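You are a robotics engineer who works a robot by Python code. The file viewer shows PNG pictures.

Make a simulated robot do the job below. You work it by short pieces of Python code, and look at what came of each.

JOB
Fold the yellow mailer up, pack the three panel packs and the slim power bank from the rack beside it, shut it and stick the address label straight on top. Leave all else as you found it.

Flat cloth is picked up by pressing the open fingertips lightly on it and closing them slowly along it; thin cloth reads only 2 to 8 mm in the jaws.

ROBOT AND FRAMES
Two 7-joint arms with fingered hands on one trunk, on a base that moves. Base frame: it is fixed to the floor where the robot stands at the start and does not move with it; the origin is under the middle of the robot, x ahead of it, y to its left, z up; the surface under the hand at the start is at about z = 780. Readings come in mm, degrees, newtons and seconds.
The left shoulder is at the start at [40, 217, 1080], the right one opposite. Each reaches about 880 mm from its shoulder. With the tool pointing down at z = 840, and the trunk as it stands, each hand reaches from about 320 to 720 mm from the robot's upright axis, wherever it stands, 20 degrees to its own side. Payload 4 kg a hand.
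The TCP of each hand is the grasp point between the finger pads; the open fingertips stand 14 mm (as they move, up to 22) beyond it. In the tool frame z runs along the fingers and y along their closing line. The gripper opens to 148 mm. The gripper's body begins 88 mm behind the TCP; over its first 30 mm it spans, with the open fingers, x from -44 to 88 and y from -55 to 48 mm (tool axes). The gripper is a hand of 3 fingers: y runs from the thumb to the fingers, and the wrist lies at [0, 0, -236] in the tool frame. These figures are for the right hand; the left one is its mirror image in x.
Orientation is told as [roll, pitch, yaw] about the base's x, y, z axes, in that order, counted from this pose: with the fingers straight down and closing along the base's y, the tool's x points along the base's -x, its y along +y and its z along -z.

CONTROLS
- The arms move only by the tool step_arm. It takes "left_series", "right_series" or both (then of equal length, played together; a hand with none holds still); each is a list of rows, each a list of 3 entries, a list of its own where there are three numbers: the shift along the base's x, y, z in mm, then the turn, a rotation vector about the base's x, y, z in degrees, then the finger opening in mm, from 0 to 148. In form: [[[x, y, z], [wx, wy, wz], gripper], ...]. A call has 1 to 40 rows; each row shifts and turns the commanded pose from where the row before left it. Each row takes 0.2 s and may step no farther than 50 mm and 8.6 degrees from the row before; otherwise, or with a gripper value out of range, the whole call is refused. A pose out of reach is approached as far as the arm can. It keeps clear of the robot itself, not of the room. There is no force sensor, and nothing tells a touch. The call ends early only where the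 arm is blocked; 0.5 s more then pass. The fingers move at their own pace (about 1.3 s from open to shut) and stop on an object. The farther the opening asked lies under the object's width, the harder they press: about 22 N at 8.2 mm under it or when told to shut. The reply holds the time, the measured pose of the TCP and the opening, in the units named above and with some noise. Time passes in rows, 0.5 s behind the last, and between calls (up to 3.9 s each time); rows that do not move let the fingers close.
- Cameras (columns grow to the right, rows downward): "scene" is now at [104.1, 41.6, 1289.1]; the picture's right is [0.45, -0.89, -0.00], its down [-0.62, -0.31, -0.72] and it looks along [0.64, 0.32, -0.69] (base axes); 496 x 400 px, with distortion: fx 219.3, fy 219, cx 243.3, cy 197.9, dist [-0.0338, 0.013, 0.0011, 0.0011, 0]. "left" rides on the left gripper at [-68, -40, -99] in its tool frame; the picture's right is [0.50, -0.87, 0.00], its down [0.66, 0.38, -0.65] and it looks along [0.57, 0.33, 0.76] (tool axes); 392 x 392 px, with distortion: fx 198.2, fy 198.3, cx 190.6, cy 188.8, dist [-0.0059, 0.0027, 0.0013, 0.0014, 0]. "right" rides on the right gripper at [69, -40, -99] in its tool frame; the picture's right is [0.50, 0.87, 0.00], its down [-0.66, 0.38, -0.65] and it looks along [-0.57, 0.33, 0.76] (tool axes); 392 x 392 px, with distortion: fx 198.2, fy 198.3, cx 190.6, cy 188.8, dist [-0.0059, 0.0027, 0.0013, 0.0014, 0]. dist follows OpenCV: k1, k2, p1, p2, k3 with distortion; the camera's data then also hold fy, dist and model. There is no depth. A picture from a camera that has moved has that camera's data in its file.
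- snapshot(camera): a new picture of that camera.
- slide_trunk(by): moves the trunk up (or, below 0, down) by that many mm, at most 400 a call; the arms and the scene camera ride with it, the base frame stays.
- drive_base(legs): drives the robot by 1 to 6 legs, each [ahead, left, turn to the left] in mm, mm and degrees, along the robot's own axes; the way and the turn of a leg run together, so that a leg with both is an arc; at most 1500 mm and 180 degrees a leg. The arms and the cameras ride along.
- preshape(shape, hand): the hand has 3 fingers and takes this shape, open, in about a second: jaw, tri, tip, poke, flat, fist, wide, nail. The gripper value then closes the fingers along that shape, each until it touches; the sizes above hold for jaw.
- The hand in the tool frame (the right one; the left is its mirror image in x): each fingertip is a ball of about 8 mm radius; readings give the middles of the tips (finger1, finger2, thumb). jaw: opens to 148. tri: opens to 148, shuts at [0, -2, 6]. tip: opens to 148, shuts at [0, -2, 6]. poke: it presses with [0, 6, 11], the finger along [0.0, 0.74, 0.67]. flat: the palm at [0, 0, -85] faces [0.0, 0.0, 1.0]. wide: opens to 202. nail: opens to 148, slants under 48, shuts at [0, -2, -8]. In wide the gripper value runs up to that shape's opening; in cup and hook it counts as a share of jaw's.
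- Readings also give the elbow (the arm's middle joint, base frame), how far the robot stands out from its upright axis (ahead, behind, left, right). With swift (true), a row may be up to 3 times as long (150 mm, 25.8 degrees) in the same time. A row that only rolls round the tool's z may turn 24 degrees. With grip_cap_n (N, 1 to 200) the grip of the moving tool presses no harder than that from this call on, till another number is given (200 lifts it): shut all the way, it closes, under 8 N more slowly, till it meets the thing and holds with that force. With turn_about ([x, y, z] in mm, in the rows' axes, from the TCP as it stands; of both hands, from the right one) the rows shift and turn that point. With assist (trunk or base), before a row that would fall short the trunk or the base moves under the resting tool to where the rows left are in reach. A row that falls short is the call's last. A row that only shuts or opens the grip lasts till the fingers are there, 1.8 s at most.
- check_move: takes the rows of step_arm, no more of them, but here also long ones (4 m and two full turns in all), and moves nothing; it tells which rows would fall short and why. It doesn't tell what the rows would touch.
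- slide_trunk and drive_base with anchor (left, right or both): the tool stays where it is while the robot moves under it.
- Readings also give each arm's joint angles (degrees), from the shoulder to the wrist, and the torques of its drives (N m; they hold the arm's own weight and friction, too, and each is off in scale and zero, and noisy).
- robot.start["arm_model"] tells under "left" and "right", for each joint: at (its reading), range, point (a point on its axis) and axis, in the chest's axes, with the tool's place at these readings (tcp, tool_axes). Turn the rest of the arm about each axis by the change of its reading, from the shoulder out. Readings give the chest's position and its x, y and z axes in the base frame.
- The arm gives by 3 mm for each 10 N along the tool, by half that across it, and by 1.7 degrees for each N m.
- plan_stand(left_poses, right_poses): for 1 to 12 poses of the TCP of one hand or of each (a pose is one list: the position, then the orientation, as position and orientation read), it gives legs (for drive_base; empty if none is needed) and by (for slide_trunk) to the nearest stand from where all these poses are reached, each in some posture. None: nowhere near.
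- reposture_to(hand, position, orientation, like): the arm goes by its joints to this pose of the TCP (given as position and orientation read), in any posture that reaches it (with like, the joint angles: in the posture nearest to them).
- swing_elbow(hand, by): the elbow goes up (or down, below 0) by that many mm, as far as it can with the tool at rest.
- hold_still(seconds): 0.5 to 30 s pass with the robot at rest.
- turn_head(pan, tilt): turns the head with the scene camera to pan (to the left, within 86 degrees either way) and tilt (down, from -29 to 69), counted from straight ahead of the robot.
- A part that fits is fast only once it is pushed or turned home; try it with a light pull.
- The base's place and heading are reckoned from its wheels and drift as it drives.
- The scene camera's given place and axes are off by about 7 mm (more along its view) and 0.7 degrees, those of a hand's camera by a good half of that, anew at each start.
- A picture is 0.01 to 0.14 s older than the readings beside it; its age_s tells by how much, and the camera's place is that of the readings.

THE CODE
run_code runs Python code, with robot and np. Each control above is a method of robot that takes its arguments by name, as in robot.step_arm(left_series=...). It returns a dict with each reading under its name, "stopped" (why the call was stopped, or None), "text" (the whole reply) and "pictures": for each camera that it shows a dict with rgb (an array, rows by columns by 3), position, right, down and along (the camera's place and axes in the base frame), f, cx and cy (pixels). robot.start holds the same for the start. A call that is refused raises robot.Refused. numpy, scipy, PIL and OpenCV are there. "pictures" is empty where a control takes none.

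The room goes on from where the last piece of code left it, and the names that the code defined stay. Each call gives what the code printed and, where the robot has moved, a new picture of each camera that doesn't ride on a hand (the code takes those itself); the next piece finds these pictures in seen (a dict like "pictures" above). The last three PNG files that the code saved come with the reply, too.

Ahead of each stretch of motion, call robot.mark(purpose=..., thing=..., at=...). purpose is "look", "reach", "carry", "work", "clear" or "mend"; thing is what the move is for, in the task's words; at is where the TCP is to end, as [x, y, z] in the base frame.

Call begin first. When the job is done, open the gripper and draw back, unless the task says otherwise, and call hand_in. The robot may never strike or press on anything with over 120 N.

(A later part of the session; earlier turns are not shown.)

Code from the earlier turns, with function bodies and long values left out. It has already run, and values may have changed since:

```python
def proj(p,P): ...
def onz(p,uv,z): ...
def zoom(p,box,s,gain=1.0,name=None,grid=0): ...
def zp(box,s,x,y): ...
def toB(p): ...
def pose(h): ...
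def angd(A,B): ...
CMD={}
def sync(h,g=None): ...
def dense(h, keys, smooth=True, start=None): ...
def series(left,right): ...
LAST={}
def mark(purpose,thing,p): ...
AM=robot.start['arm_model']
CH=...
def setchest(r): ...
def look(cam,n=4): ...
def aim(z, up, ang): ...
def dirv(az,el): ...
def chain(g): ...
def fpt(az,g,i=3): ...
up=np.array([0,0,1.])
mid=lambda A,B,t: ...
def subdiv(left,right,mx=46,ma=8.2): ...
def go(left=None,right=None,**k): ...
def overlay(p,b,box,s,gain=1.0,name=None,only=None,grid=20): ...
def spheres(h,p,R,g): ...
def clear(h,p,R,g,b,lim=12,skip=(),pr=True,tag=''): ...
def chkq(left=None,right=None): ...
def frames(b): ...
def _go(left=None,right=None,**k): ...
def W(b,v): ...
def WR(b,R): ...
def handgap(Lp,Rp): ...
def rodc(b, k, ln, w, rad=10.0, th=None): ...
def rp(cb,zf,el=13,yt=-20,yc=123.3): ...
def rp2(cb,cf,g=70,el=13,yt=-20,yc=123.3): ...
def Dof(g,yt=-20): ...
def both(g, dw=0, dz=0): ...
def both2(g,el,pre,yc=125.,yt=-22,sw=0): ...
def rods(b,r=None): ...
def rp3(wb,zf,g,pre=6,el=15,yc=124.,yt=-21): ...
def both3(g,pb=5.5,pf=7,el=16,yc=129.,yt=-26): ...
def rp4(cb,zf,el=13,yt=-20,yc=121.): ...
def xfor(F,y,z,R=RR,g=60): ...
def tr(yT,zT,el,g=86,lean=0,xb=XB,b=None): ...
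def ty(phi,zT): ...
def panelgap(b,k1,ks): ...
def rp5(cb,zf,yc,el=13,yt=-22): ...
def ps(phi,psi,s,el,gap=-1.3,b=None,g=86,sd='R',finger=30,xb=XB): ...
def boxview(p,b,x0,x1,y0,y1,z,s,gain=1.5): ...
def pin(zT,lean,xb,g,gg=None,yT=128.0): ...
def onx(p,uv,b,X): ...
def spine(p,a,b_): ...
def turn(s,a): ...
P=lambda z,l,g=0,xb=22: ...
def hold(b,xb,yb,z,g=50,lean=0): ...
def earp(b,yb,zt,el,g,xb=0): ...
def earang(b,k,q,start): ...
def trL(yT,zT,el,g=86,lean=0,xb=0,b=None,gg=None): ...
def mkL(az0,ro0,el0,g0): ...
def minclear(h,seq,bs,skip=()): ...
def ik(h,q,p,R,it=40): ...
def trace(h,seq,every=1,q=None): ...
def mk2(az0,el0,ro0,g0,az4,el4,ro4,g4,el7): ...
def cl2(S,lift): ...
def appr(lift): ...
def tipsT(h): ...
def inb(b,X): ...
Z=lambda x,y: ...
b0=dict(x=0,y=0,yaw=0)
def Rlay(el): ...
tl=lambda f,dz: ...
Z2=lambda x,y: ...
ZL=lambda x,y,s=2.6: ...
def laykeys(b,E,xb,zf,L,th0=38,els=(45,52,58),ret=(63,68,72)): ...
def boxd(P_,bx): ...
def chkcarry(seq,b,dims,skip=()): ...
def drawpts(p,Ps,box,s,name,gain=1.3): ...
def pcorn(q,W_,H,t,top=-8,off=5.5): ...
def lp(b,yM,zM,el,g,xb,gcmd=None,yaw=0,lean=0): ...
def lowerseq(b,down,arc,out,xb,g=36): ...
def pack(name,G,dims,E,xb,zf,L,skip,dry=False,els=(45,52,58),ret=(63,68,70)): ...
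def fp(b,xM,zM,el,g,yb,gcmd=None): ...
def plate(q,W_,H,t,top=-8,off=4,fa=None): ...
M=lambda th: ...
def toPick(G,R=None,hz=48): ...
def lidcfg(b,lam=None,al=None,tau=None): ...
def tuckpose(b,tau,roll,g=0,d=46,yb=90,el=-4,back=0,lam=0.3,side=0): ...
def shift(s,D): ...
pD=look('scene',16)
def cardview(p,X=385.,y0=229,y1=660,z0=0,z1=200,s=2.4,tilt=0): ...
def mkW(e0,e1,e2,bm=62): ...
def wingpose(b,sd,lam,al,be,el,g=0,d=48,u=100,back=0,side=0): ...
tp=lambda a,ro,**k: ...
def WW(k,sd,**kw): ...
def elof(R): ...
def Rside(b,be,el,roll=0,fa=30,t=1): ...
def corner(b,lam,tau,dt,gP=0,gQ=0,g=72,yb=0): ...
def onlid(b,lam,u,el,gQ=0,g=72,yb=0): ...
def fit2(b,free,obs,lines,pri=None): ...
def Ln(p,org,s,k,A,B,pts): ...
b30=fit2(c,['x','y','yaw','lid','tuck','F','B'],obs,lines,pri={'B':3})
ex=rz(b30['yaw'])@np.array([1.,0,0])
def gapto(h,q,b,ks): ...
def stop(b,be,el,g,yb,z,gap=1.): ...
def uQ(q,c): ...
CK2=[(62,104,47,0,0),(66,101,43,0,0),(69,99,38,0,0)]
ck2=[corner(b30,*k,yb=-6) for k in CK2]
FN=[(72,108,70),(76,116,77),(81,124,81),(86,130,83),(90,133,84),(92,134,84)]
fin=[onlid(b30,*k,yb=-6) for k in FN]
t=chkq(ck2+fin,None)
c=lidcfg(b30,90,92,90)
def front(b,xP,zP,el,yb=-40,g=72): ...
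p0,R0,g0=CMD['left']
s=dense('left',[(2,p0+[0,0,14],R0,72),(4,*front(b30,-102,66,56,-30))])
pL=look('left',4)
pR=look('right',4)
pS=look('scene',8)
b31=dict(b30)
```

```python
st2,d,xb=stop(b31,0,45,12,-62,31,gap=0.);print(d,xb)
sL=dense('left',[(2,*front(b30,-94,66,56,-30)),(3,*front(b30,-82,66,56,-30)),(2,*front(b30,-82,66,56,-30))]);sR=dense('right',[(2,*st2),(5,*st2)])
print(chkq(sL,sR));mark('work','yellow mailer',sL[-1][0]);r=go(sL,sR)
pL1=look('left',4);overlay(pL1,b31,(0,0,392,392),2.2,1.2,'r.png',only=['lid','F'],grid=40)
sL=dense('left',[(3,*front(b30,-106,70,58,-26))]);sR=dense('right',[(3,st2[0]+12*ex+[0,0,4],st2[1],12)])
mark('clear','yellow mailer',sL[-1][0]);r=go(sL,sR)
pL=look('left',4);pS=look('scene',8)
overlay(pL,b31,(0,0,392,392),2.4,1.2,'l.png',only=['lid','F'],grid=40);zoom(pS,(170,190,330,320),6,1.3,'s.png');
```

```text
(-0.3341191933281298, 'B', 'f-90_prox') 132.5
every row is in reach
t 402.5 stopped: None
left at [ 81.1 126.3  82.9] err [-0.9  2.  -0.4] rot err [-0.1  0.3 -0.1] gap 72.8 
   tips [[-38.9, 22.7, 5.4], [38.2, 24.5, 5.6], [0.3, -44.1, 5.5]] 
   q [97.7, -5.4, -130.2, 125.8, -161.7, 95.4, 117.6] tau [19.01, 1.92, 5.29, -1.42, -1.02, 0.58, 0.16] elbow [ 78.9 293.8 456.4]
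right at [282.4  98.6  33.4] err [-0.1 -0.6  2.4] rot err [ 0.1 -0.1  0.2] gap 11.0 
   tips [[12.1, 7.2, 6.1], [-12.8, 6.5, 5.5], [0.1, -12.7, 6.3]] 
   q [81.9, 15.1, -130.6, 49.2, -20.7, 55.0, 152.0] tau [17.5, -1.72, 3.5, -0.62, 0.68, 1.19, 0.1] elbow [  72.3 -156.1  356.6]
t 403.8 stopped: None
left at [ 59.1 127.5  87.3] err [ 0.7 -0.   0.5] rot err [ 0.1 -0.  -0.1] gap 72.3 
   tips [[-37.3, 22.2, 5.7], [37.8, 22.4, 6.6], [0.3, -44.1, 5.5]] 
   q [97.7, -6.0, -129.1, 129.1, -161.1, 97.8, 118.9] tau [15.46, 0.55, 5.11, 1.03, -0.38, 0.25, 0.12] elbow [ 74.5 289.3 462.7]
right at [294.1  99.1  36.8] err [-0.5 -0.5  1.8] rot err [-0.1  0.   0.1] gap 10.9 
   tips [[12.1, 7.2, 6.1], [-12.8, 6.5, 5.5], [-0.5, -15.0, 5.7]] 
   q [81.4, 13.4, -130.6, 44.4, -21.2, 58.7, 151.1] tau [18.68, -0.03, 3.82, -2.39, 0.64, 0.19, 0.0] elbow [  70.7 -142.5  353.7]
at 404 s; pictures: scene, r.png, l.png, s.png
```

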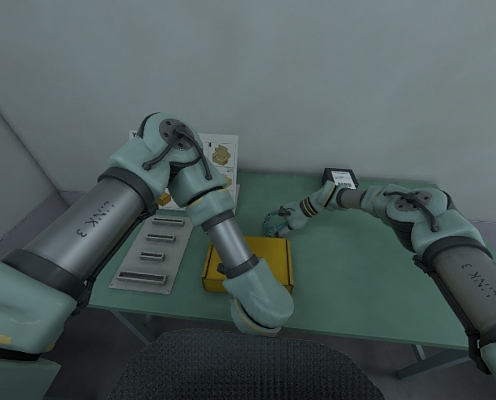

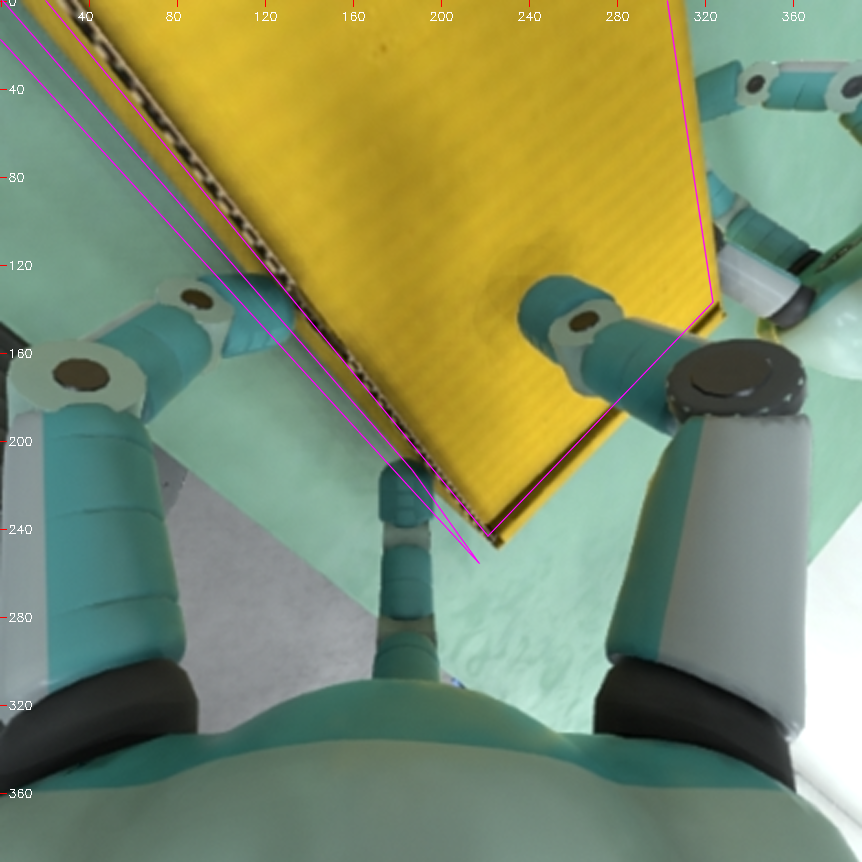

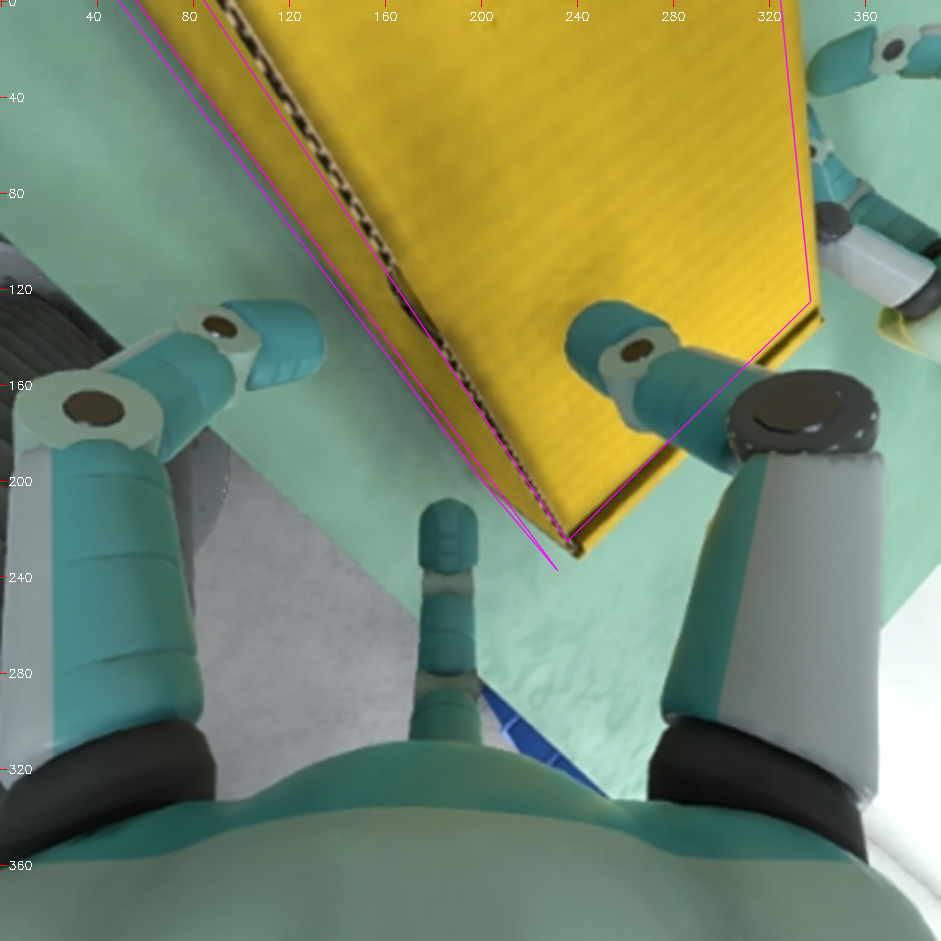

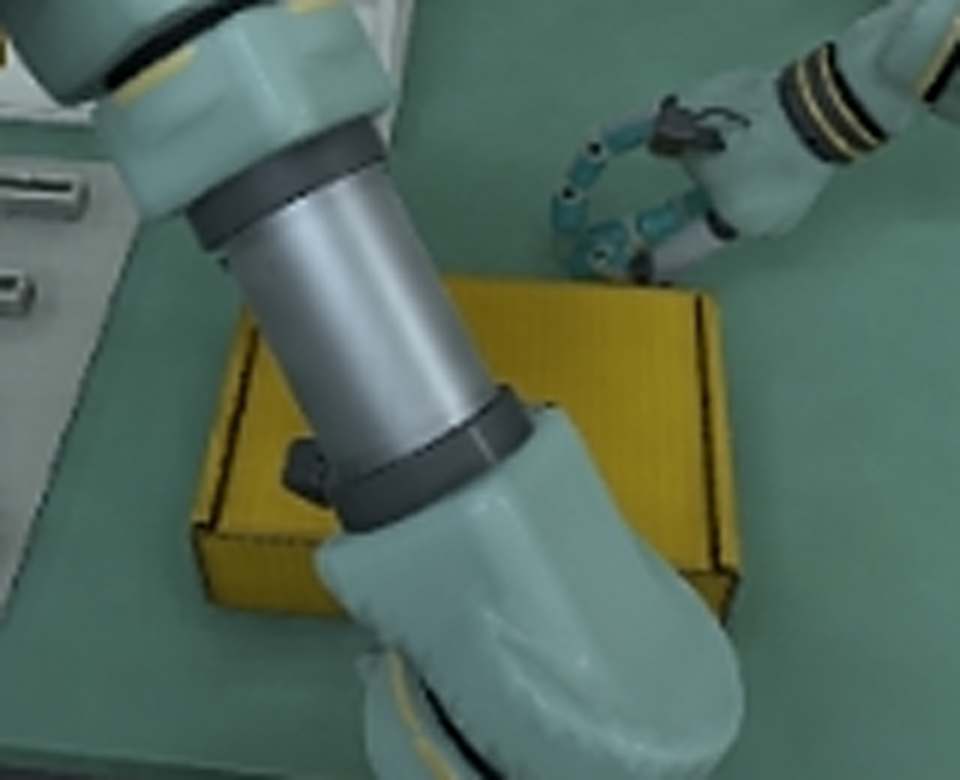

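```python
Z3=lambda x,y:zp((318,132),15,x,y)
print('base',np.round(onz(pD,[Z3(230,592),Z3(688,620),Z3(152,378)],0)))
Xf=onz(pD,[Z3(230,592)],0)[0][0]
print('top',[np.round(onx(pD,[Z3(*q)],b0,Xf)).tolist() for q in [(312,360),(785,388)]])
for z in (72,78,84): print(z,np.round(onz(pD,[Z3(421,434),Z3(752,453),Z3(610,212),Z3(321,197)],z)).tolist())
def Rlab(top,az=0,el=4): return aim(dirv(az,el),np.cos(np.radians(el))*up+np.sin(np.radians(el))*dirv(az,0),top)
p0,R0,_=CMD['right']
for top in (30,-90):
    Rg=Rlab(top);hi=np.array([0,0,130.])
    s=dense('right',[(3,p0+[8,-30,60],mid(R0,Rg,.08),16),(4,np.array([350,-80,175.]),mid(R0,Rg,.5),30),(5,np.array([440,-215,85.])+hi,Rg,44),(3,np.array([535,-215,80.])+hi,Rg,44),(3,np.array([480,-215,120.])+hi,Rg,44),(6,np.array([300,0,140.])+hi,Rg,44),(5,np.array([200,140,100.])+hi,Rlab(top,0,14),44)])
    print(top,chkq(None,s)[:200]);print(np.round(trace('right',s)[::4]))
```

```text
base [[ 541. -143.    0.]
 [ 542. -261.    0.]
 [ 648. -142.    0.]]
top [[541.0, -144.0, 71.0], [541.0, -259.0, 71.0]]
72 [[507.0, -162.0, 72.0], [508.0, -241.0, 72.0], [626.0, -240.0, 72.0], [625.0, -164.0, 72.0]]
78 [[497.0, -158.0, 78.0], [498.0, -235.0, 78.0], [614.0, -235.0, 78.0], [613.0, -160.0, 78.0]]
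84 [[487.0, -154.0, 84.0], [488.0, -230.0, 84.0], [602.0, -230.0, 84.0], [601.0, -156.0, 84.0]]
30 right hand would fall short: row 27, 28, 29 (row 27: the arm would meet the other arm; short by 31.0 mm and 2.0 degrees; the last pose is in reach with the trunk moved by -200.0 mm; with assist the ro
[[  84.   16. -130.   50.  -20.   53.  154.    0.]
 [  93.   29. -130.   74.  -15.   29.  164.    0.]
 [  95.   43. -127.   86.  -10.    8.  166.    0.]
 [  88.   52. -115.   90.   -9.  -10.  167.    0.]
 [  74.   54.  -96.   87.  -14.  -23.  172.    0.]
 [  57.   46.  -71.   78.  -21.  -35.  172.    0.]
 [  61.   29.  -58.   45.  -39.  -13.  167.    0.]
 [  58.   46.  -67.   90.   -5.  -46.  159.    0.]
 [  54.   42.  -67.  109.    2.  -71.  161.    0.]
 [  50.   33.  -68.  119.    5.  -93.  162.    0.]
 [  43.   13.  -69.  124.   13. -122.  164.    0.]]
-90 right hand would fall short: row 27, 28, 29 (row 27: the arm would meet the other arm; short by 19.0 mm and 1.0 degrees; the last pose is in reach with the trunk moved by -150.0 mm; with assist the ro
[[  82.   15. -130.   46.  -19.   58.  152.    0.]
 [  83.   29. -124.   58.   -4.   53.  156.    0.]
 [  79.   42. -117.   64.   17.   50.  156.    0.]
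 [  73.   49. -108.   71.   46.   42.  153.    0.]
 [  68.   52.  -99.   77.   87.   35.  138.    0.]
 [  72.   47.  -97.   78.  135.   43.  111.    0.]
 [  72.   32.  -92.   45.  126.   24.  132.    0.]
 [  77.   48.  -99.   90.  144.   53.   97.    0.]
 [  77.   44. -100.  109.  140.   79.   82.    0.]
 [  76.   35. -101.  119.  130.  105.   67.    0.]
 [  75.   15. -103.  124.  116.  143.   44.    0.]]
at 404 s; pictures: scene
```

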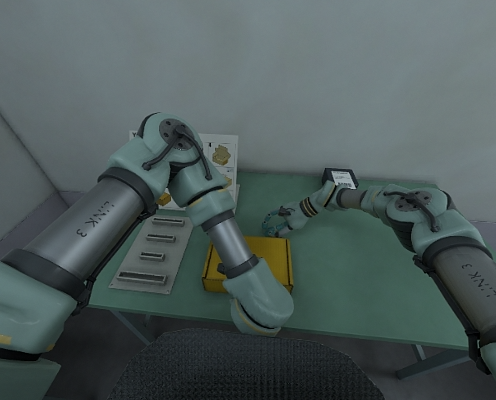

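```python
import inspect
print(b31)
print(pose('left'),pose('right'))
```

```text
{'x': np.float64(148.0070017647971), 'y': np.float64(156.5880268746089), 'z': 2.5, 'yaw': np.float64(1.9718183921392347), 'pitch': 0, 'roll': 0.0, 'F': np.float64(82.51722238035015), 'eFL': 90, 'eFR': 90, 'B': 90.5, 'eBL': 90, 'eBR': 90, 'lid': 89.5, 'tuck': 90, 'wL': 90, 'oL': 90, 'sL': 90.0, 'iL': 90.0, 'wR': 90, 'oR': 90, 'sR': 90, 'iR': 90, 'hz': -1.25}
(array([ 59.1, 127.5,  87.3]), array([[ 0. , -0.8,  0.5],
       [-1. , -0. ,  0. ],
       [-0. , -0.5, -0.8]])) (array([294.1,  99.1,  36.8]), array([[-0. ,  1. , -0. ],
       [ 0.7,  0. ,  0.7],
       [ 0.7, -0. , -0.7]]))
at 404 s; pictures: none, as the robot has not moved
```

```python
pS=look('scene',6);pL=look('left',4);pR=look('right',4)
zoom(pS,(0,0,496,400),2,1.0,'s.png',grid=40)
zoom(pL,(0,0,392,392),2,1.0,'l.png',grid=40)
zoom(pR,(0,0,392,392),2,1.0,'r.png',grid=40)
print(LAST['r']['text'])
```

```text
time_s: 403.8
left_position: [466.2, 438.1, 867.5]
left_orientation: [-32.2, 0.1, 74.9]
left_finger_gap: 72.3
left_shape: jaw
left_fingertips: [[-37.3, 22.2, 5.7], [37.8, 22.4, 6.6], [0.3, -44.1, 5.5]]
left_joint angles: [97.7, -6.0, -129.1, 129.1, -161.1, 97.8, 118.9]
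left_joint torques: [15.46, 0.55, 5.11, 1.03, -0.38, 0.25, 0.12]
left_elbow: [526.3, 586.5, 1242.7]
right_position: [681.6, 339.6, 816.3]
right_orientation: [0.2, 45.0, -105.0]
right_finger_gap: 10.9
right_shape: jaw
right_fingertips: [[12.1, 7.2, 6.1], [-12.8, 6.5, 5.5], [-0.5, -15.0, 5.7]]
right_joint angles: [81.4, 13.4, -130.6, 44.4, -21.2, 58.7, 151.1]
right_joint torques: [18.68, -0.03, 3.82, -2.39, 0.64, 0.19, 0.0]
right_elbow: [395.7, 174.9, 1133.7]
left joints allow a turn about the tool's z of: [80.0, -60.0]
right joints allow a turn about the tool's z of: [30.0, -330.0]
trunk travel left (down, up): [-380.0, 126.0]
robot x, y, heading: [101.5, 555.3, -16.6]
stands out: [680.0, 276.0, 276.0, 359.0]
chest position: [107.7, 551.3, 1207.6]
chest axes: [[0.9565, -0.2917, -0.005], [0.2917, 0.9565, 0.0008], [0.0046, -0.0022, 1.0]]
head pan, tilt: [5.0, 41.9]
at 404 s; pictures: s.png, l.png, r.png
```

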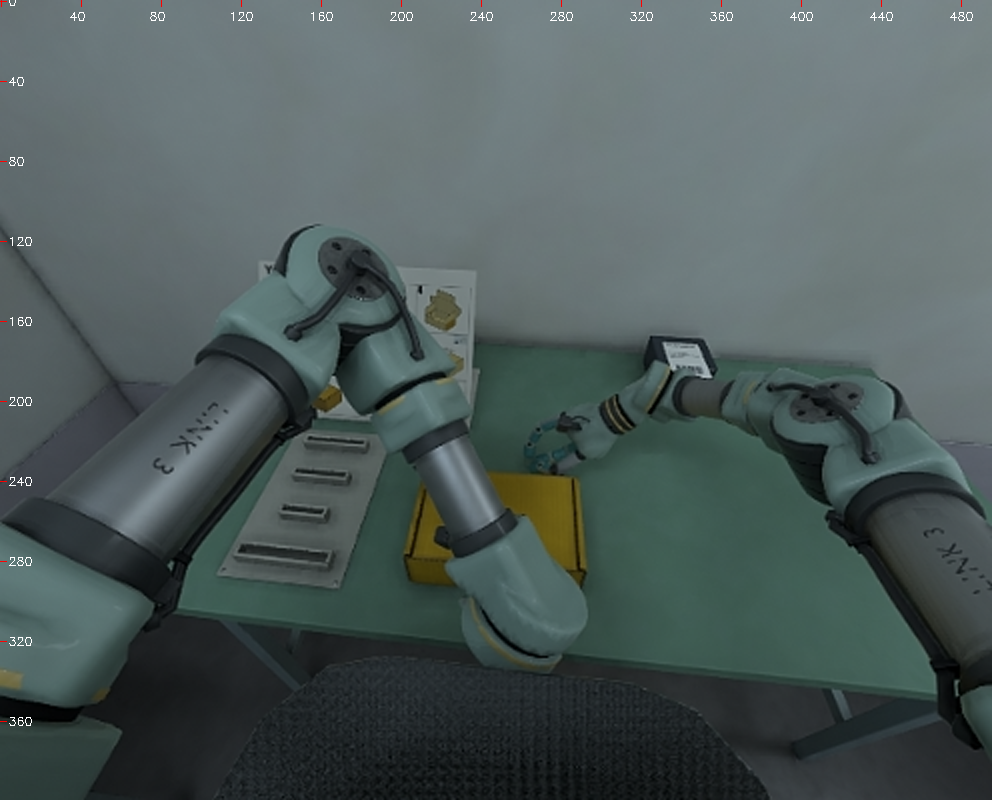

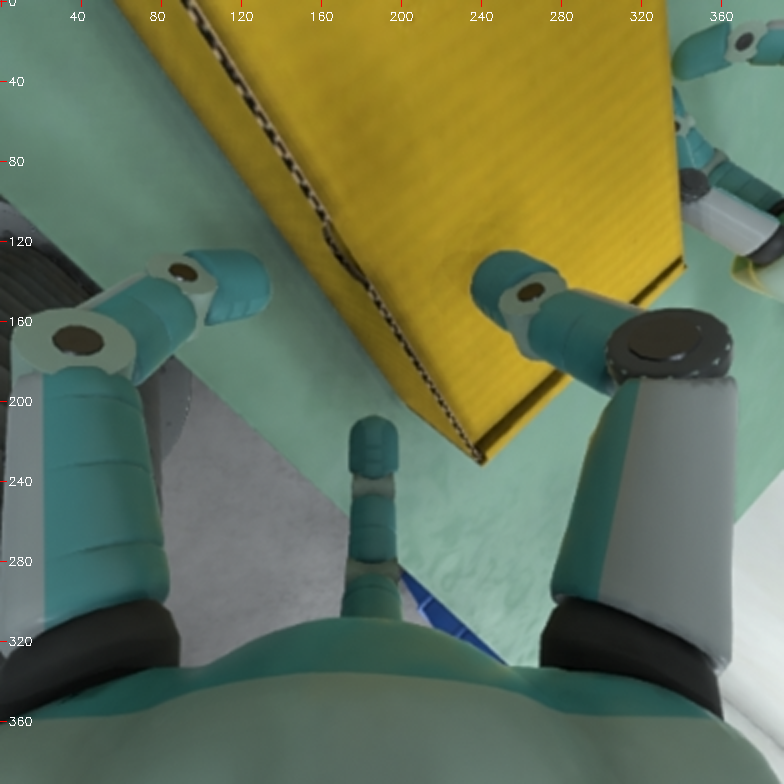

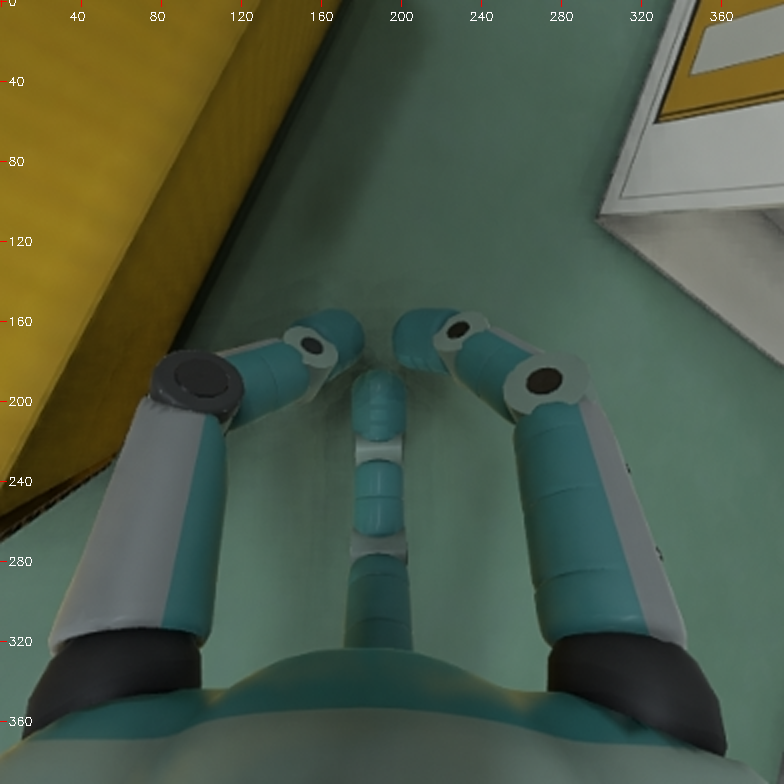

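```python
uv=proj(pD,[(507,-162,72),(508,-241,72),(626,-240,72),(625,-164,72)]);print(uv,pD['position'])
c=uv.mean(0).astype(int)
zoom(pD,(c[0]-45,c[1]-35,c[0]+45,c[1]+45),10,1.3,'a.png',grid=10)
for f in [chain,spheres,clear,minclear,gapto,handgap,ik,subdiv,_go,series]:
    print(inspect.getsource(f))
for g in (0,20,40,72): print(g,np.round(chain(g),1))
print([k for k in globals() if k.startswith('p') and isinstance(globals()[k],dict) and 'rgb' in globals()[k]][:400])
```

```text
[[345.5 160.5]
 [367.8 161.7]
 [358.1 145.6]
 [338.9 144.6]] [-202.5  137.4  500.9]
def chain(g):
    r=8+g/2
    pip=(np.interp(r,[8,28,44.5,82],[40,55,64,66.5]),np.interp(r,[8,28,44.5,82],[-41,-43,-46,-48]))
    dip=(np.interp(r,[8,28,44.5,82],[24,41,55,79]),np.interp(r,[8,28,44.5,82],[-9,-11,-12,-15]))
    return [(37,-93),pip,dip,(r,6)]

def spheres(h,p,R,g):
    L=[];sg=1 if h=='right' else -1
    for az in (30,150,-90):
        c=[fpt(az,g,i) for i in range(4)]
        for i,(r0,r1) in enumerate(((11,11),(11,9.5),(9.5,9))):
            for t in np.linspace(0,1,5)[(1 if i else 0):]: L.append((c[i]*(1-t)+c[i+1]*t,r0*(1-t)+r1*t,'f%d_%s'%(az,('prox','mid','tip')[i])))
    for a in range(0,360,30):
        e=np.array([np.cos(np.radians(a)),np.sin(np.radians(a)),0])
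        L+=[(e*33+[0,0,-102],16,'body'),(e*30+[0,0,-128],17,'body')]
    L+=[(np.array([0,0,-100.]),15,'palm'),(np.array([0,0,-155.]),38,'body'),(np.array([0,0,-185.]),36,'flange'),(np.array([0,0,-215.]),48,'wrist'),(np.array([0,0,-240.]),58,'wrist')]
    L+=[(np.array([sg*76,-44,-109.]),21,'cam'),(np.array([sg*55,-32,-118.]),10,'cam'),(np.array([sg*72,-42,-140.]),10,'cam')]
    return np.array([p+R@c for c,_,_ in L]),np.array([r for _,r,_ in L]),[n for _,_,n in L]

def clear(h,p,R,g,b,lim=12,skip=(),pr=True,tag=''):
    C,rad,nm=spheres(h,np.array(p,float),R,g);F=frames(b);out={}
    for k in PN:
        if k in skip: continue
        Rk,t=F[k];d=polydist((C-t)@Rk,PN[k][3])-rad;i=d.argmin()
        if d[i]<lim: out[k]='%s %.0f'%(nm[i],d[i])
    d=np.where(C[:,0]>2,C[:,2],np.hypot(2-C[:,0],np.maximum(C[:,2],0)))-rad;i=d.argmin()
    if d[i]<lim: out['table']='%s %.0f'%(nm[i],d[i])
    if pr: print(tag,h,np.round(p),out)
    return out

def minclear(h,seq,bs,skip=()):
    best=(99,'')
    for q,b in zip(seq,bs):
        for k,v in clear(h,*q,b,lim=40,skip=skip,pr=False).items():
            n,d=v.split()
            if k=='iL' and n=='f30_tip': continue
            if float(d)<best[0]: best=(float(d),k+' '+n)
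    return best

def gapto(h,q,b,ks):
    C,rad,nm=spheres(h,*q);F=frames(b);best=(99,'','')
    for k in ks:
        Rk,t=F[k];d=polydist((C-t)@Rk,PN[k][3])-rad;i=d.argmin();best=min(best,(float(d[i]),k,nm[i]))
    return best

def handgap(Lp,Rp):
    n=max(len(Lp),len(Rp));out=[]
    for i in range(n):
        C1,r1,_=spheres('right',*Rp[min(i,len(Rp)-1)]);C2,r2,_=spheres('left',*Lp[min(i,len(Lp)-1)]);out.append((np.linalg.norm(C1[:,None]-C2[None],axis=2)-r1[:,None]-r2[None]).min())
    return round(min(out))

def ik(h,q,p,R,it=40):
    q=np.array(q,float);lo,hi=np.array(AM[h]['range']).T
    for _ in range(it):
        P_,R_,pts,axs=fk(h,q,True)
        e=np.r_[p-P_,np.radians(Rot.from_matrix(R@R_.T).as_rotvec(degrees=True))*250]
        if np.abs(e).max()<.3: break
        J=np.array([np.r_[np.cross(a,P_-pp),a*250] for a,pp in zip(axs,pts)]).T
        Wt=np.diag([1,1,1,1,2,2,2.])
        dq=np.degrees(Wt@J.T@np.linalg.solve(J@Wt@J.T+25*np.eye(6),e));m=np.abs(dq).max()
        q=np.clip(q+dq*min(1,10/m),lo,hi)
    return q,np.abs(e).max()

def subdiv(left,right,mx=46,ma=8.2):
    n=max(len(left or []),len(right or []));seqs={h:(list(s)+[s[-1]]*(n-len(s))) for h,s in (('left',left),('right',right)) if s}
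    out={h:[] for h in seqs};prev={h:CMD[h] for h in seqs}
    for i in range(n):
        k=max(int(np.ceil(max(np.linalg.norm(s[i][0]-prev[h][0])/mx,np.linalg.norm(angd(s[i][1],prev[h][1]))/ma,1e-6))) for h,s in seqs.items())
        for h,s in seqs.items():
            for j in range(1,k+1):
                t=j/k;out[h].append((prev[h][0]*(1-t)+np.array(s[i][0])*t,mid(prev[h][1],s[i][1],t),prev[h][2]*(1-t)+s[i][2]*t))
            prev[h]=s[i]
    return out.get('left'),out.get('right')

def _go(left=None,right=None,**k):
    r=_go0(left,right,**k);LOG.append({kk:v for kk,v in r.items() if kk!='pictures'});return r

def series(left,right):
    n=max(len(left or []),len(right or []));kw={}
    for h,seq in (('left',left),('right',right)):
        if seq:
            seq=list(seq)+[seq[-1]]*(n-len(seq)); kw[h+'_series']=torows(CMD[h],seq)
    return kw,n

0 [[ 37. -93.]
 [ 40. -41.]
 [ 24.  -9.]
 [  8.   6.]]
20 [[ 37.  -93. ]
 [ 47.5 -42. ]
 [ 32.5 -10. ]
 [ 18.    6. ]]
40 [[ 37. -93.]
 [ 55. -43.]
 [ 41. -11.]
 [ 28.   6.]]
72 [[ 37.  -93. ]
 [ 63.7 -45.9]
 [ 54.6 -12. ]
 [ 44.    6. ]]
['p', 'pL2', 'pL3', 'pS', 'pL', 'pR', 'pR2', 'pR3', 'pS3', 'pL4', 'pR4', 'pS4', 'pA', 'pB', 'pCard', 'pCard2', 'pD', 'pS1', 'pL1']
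at 404 s; pictures: a.png
```

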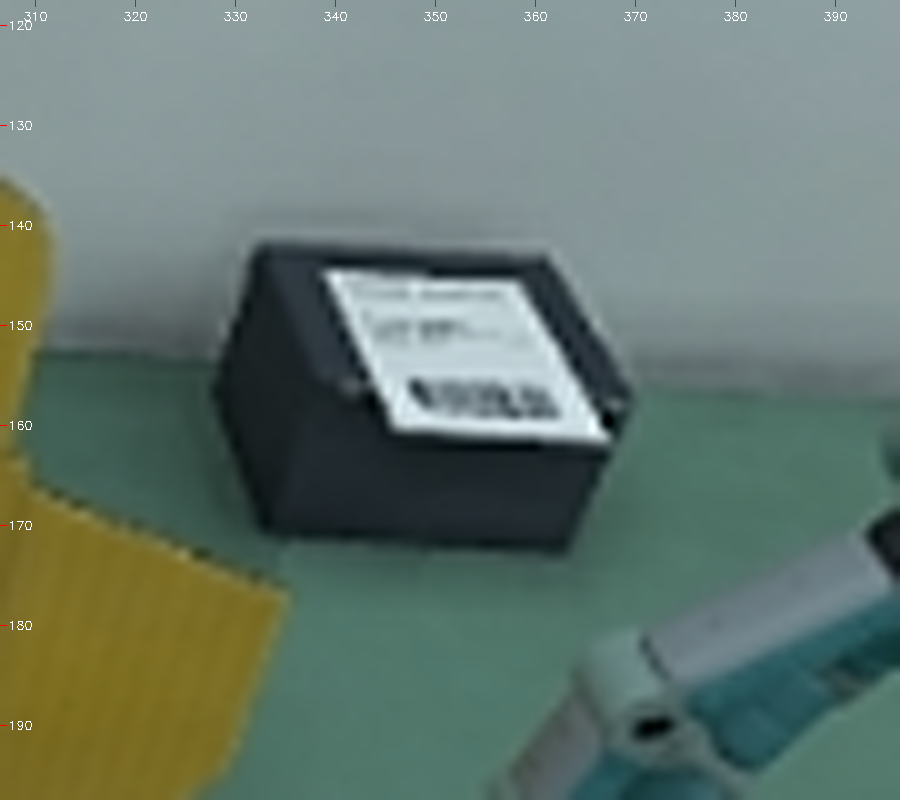

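```python
sync('left');sync('right')
pl,Rl,gl=CMD['left'];pr_,Rr,gr=CMD['right']
bb=dict(b31);bb['F']=90;bb['x']+=3
def Rdown(az,el,roll):  # left hand, thumb toward azimuth 'roll'
    return aim(dirv(az,el),dirv(roll,0),-90)
RLw=Rdown(-60,75,0)
Lseq=dense('left',[(2,pl+[0,6,28],None,None),(5,(120,250,165),mid(Rl,RLw,.7),50),(3,(150,290,170),RLw,40)])
print(np.round(trace('left',Lseq))[::2])
print(minclear('left',Lseq,[bb]*len(Lseq)))
for top in (-90,30):
    Rp=Rlab(top,0,8)
    Rseq=dense('right',[(2,pr_+[14,-22,26],None,None),(8,(365,-80,135),mid(Rr,Rp,.5),24),(9,(420,-200,105),Rp,36)])
    print(top,np.round(angd(Rp,Rr)),minclear('right',Rseq,[bb]*len(Rseq)));print(np.round(trace('right',Rseq))[::2]);print(chkq(Lseq,Rseq))
print(AM['right']['range'])
```

```text
[[  99.   -5. -128.  130. -160.   97.  118.    0.]
 [ 103.    2. -125.  133. -155.   91.  115.    0.]
 [ 107.   19. -125.  134. -144.   75.  104.    0.]
 [ 111.   32. -127.  127. -125.   60.   85.    0.]
 [ 113.   37. -129.  119. -108.   54.   66.    0.]]
(23.0, 'F f150_tip')
-90 [  94.   47. -110.] (15.0, 'B f-90_prox')
[[  81.   13. -131.   40.  -22.   63.  150.    0.]
 [  82.   15. -130.   39.  -20.   66.  149.    0.]
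 [  81.   19. -128.   41.  -15.   65.  151.    0.]
 [  80.   23. -126.   43.   -9.   64.  152.    0.]
 [  79.   27. -124.   46.   -3.   62.  153.    0.]
 [  78.   31. -122.   48.    3.   61.  155.    0.]
 [  77.   34. -120.   51.   10.   58.  156.    0.]
 [  75.   37. -118.   53.   17.   55.  157.    0.]
 [  74.   40. -116.   56.   25.   52.  157.    0.]
 [  72.   41. -113.   58.   34.   49.  157.    0.]
 [  70.   43. -111.   61.   42.   46.  155.    0.]
 [  67.   44. -108.   63.   52.   43.  153.    0.]
 [  65.   45. -105.   65.   62.   41.  149.    0.]
 [  64.   45. -102.   67.   74.   39.  144.    0.]
 [  62.   45.  -99.   69.   87.   38.  137.    0.]
 [  61.   45.  -98.   70.   99.   39.  131.    0.]
 [  61.   44.  -97.   71.  111.   41.  125.    0.]
 [  61.   43.  -96.   70.  121.   44.  121.    0.]]
every row is in reach
30 [  8. -48. -73.] (15.0, 'B f-90_prox')
[[  81.   13. -131.   40.  -22.   63.  150.    0.]
 [  85.   19. -130.   49.  -20.   55.  153.    0.]
 [  89.   28. -129.   64.  -15.   37.  158.    0.]
 [  91.   35. -128.   73.  -11.   22.  161.    0.]
 [  90.   42. -124.   79.   -7.    9.  161.    0.]
 [  83.   46. -114.   81.   -5.   -2.  159.    0.]
 [  74.   49. -102.   82.   -8.  -12.  162.    0.]
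 [  65.   49.  -91.   81.  -16.  -21.  169.    0.]
 [  54.   46.  -77.   77.  -23.  -28.  172.    0.]
 [  42.   38.  -58.   70.  -35.  -30.  172.    0.]]
every row is in reach
[[-66.0, 170.0], [-23.0, 147.0], [-147.0, 147.0], [2.0, 144.0], [-164.0, 164.0], [-164.0, 164.0], [-172.0, 172.0]]
at 404 s; pictures: scene
```

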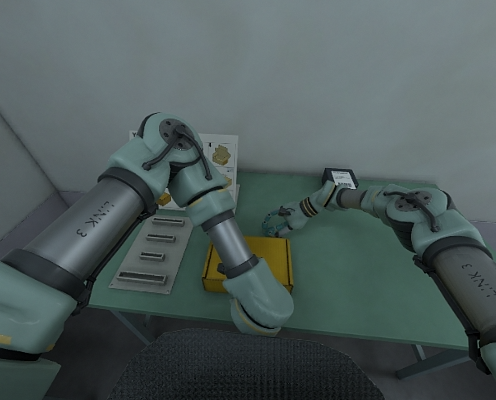

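```python
Rp=Rlab(-90,0,8)
Rseq=dense('right',[(2,pr_+[14,-22,26],None,None),(8,(365,-80,135),mid(Rr,Rp,.5),24),(9,(420,-200,105),Rp,36)])
qR=trace('right',Rseq)[-1][:7];qL=trace('left',Lseq)[-1][:7]
CH0=dict(CH)
def follow(h,q,poses,tag):
    for p_,R_ in poses:
        q,e=ik(h,q,np.array(p_,float),R_,it=120);print(tag,np.round(p_),np.round(q),round(e,1))
    return q
CH['p']=CH0['p']+[0,0,-130]
qR=follow('right',qR,[((420,-200,105),Rp),((516,-202,70),Rlab(-90,0,4)),((460,-200,130),Rlab(-90,0,4)),((350,-30,150),Rlab(-90,2,8)),((220,130,150),Rlab(-90,2,10))],'R')
qL=follow('left',qL,[((150,290,170),RLw)],'L')
for back in (80,120):
    CH['p']=CH0['p']+[0,0,-130]-(toB((back,0,0))-toB((0,0,0)))
    follow('right',qR,[((220-back,130,150),Rlab(-90,2,10)),((100,140,100),Rlab(-90,2,13)),((60,140,105),Rlab(-90,2,13)),((50,60,150),Rlab(-90,10,25))],'R%d'%back)
    follow('left',qL,[((150,290,170),RLw),((190,140,92),Rdown(-60,80,0)),((120,140,92),Rdown(-60,80,0))],'L%d'%back)
CH.update(CH0)
```

```text
R [ 420 -200  105] [ 74.  50. -96.  88. 149.  47.  96.] 0.0
R [ 516 -202   70] [ 69.  32. -89.  48. 126.  27. 127.] 0.1
R [ 460 -200  130] [ 75.  45. -93.  78. 146.  41. 101.] 0.0
R [350 -30 150] [ 78.  39. -97. 112. 147.  85.  73.] 0.0
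R [220 130 150] [  80.   13. -103.  125.  120.  143.   44.] 0.0
L [150 290 170] [ 127.   40. -123.  113.  -86.   69.   43.] 0.0
R80 [140 130 150] [  80.   13. -103.  125.  120.  143.   44.] 0.0
R80 [100 140 100] [  78.    9. -111.  127.  106.  159.   38.] 0.0
R80 [ 60 140 105] [ 53.  10. -90. 133.  78. 164.   1.] 0.2
R80 [ 50  60 150] [ 57.  24. -70. 144. 110. 163.  -4.] 29.9
L80 [150 290 170] [ 121.   34. -123.   93.  -81.   72.   28.] 0.0
L80 [190 140  92] [ 109.    8. -122.   72.  -80.   71.   34.] 0.0
L80 [120 140  92] [ 113.   12. -122.   92.  -85.   64.   52.] 0.0
R120 [100 130 150] [  80.   13. -103.  125.  120.  143.   44.] 0.0
R120 [100 140 100] [  75.   12. -105.  121.  122.  138.   50.] 0.0
R120 [ 60 140 105] [  78.    9. -110.  127.  106.  160.   37.] 0.1
R120 [ 50  60 150] [ 81.  30. -93. 144. 147. 130.  47.] 0.8
L120 [150 290 170] [ 118.   29. -123.   81.  -78.   75.   20.] 0.0
L120 [190 140  92] [ 105.    3. -122.   56.  -77.   77.   22.] 0.0
L120 [120 140  92] [ 111.   10. -122.   81.  -81.   67.   41.] 0.0
at 404 s; pictures: none, as the robot has not moved
```

```python
RLw=Rdown(-55,70,0)
Lseq=dense('left',[(2,pl+[0,6,28],None,None),(7,(125,240,160),mid(Rl,RLw,.65),45),(5,(175,290,170),RLw,30)])
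Rseq=dense('right',[(2,pr_+[14,-22,26],None,None),(8,(365,-80,125),mid(Rr,Rp,.5),24),(9,(425,-200,100),Rp,36)])
print(minclear('left',Lseq,[bb]*len(Lseq)),minclear('right',Rseq,[bb]*len(Rseq)),chkq(Lseq,Rseq))
mark('reach','address label',(425,-200,100))
r=go(Lseq,Rseq)
if not r['stopped']:
    r=robot.slide_trunk(by=-130,anchor='both');setchest(r);LAST['r']=r;sync('left');sync('right');print(r['text'])
print(CMD['left'][0],CMD['right'][0])
pS=look('scene',6);pL=look('left',4);pR=look('right',6)
zoom(pS,(100,80,460,360),3,1.2,'s.png',grid=20)
zoom(pL,(0,0,392,392),2,1.0,'l.png',grid=40)
zoom(pR,(0,0,392,392),2,1.0,'r.png',grid=40)
```

```text
(23.0, 'F f150_tip') (15.0, 'B f-90_prox') every row is in reach
t 412.6 stopped: None
left at [174.2 291.5 169.6] err [-0.8  1.5 -0.4] rot err [-0.2  0.  -0.1] gap 29.5 
   tips [[-19.4, 12.1, 6.0], [19.9, 10.3, 6.6], [-0.3, -22.8, 5.8]] 
   q [109.2, 42.0, -124.9, 113.8, -104.3, 52.2, 57.1] tau [17.42, -2.11, 7.25, -0.75, -0.23, -0.26, 0.07] elbow [ -5.6 578.1 508.2]
right at [ 425.3 -198.5  100.6] err [0.3 1.5 0.6] rot err [0.  0.2 0.4] gap 31.9 
   tips [[22.3, 12.2, 6.0], [-22.4, 11.6, 6.7], [-0.1, -24.9, 7.2]] 
   q [42.5, 37.8, -57.5, 68.4, 129.0, 27.7, 98.1] tau [14.97, 5.67, 5.49, 2.67, -0.36, -0.02, 0.1] elbow [ -64.3 -285.   217.5]
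time_s: 415.1
left_position: [623.3, 559.3, 949.3]
left_orientation: [-11.2, 17.0, 72.8]
left_finger_gap: 29.5
left_shape: jaw
left_fingertips: [[-19.4, 12.1, 6.0], [19.9, 10.3, 6.6], [-0.3, -22.8, 5.8]]
left_joint angles: [124.0, 42.8, -120.1, 111.6, -88.9, 66.0, 44.0]
left_joint torques: [17.01, -4.15, 7.66, -2.07, -0.16, -0.17, 0.05]
left_elbow: [503.7, 897.5, 1226.6]
right_position: [720.7, 17.8, 881.6]
right_orientation: [-81.9, 0.0, 73.2]
right_finger_gap: 31.9
right_shape: jaw
right_fingertips: [[22.3, 12.2, 6.0], [-22.4, 11.6, 6.7], [-0.1, -24.9, 7.2]]
right_joint angles: [58.9, 48.6, -70.0, 86.8, 156.2, 40.8, 77.1]
right_joint torques: [15.08, 5.2, 5.84, 1.67, -0.29, -0.21, -0.11]
right_elbow: [224.9, 24.6, 953.9]
trunk travel left (down, up): [-250.0, 256.0]
robot x, y, heading: [101.5, 555.3, -16.6]
stands out: [770.0, 276.0, 521.0, 548.0]
chest position: [107.0, 553.5, 1079.1]
chest axes: [[0.9565, -0.2917, -0.0045], [0.2917, 0.9565, 0.0004], [0.0042, -0.0017, 1.0]]
head pan, tilt: [5.0, 41.9]
[175.3 292.7 170.3] [ 425.7 -196.7  100.2]
at 415 s; pictures: scene, s.png, l.png, r.png
```

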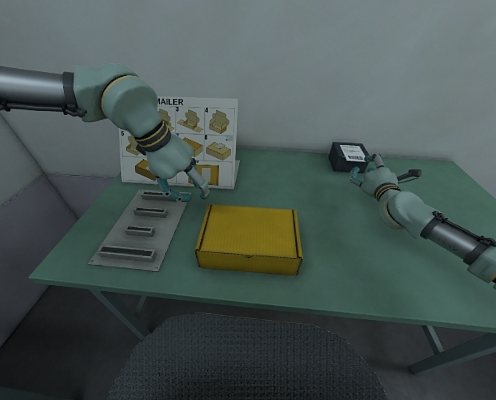

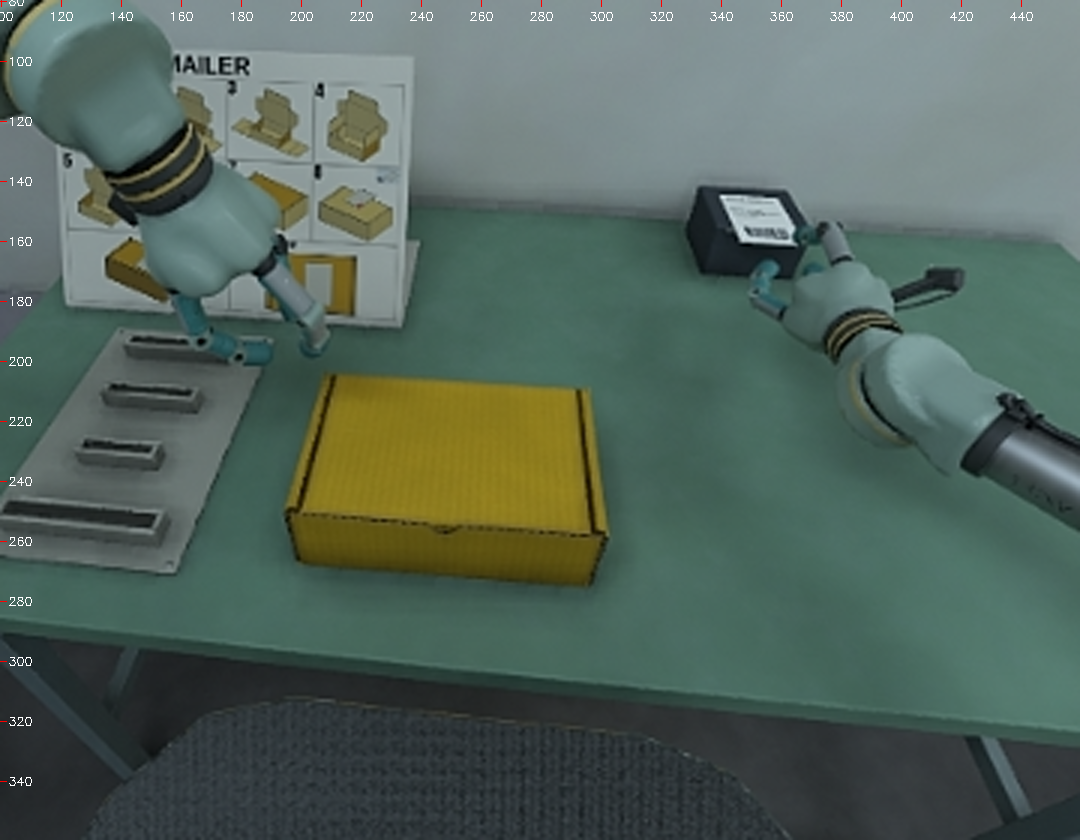

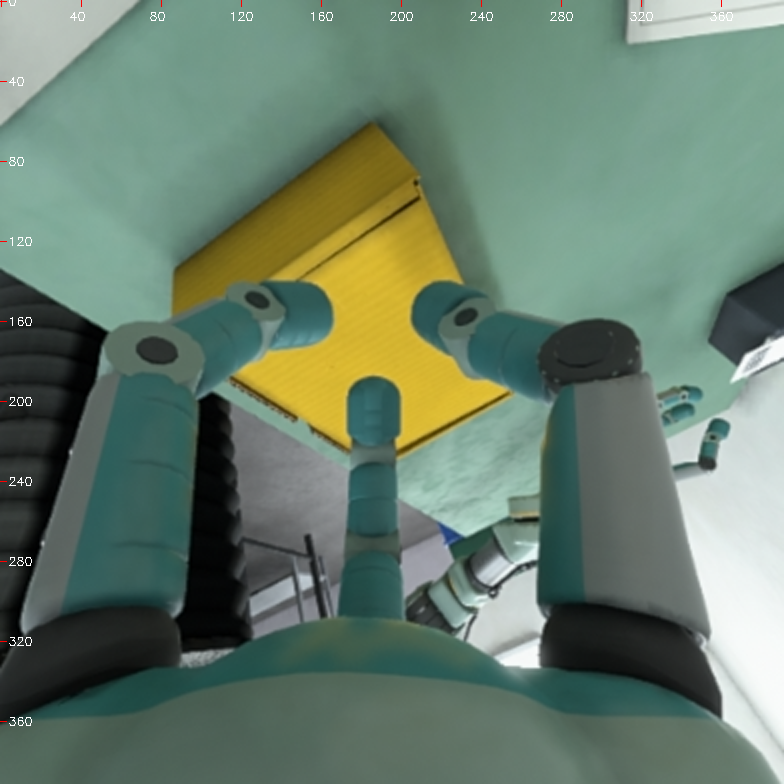

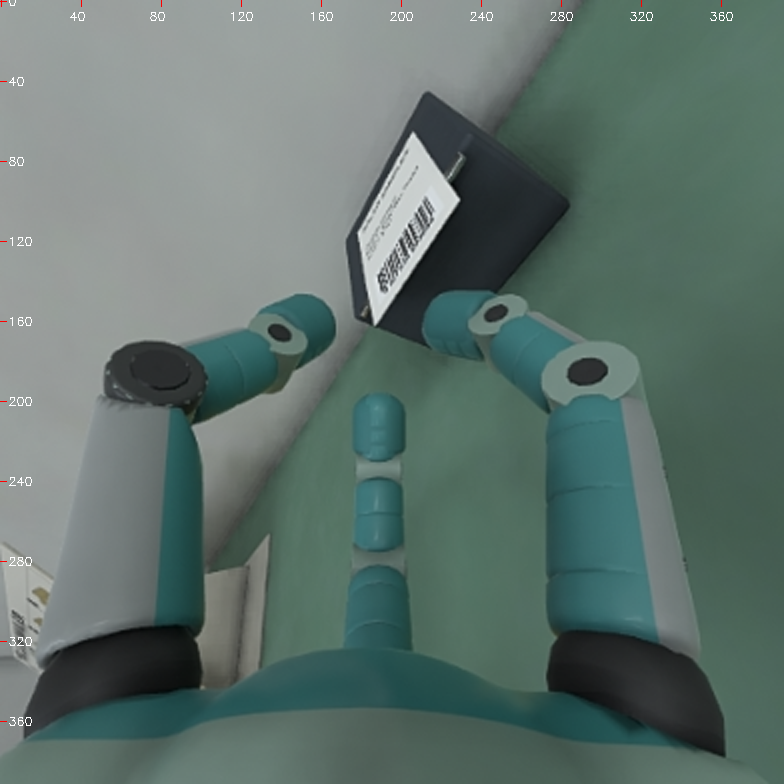

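```python
pS9,pL9,pR9=pS,pL,pR
zoom(pR,(160,35,290,180),7,1.0,'r.png',grid=10)
zoom(pS,(325,135,385,185),14,1.3,'s.png',grid=5)
zoom(pL,(340,120,392,240),8,1.0,'l.png',grid=10)
```

```text
at 415 s; pictures: r.png, s.png, l.png
```

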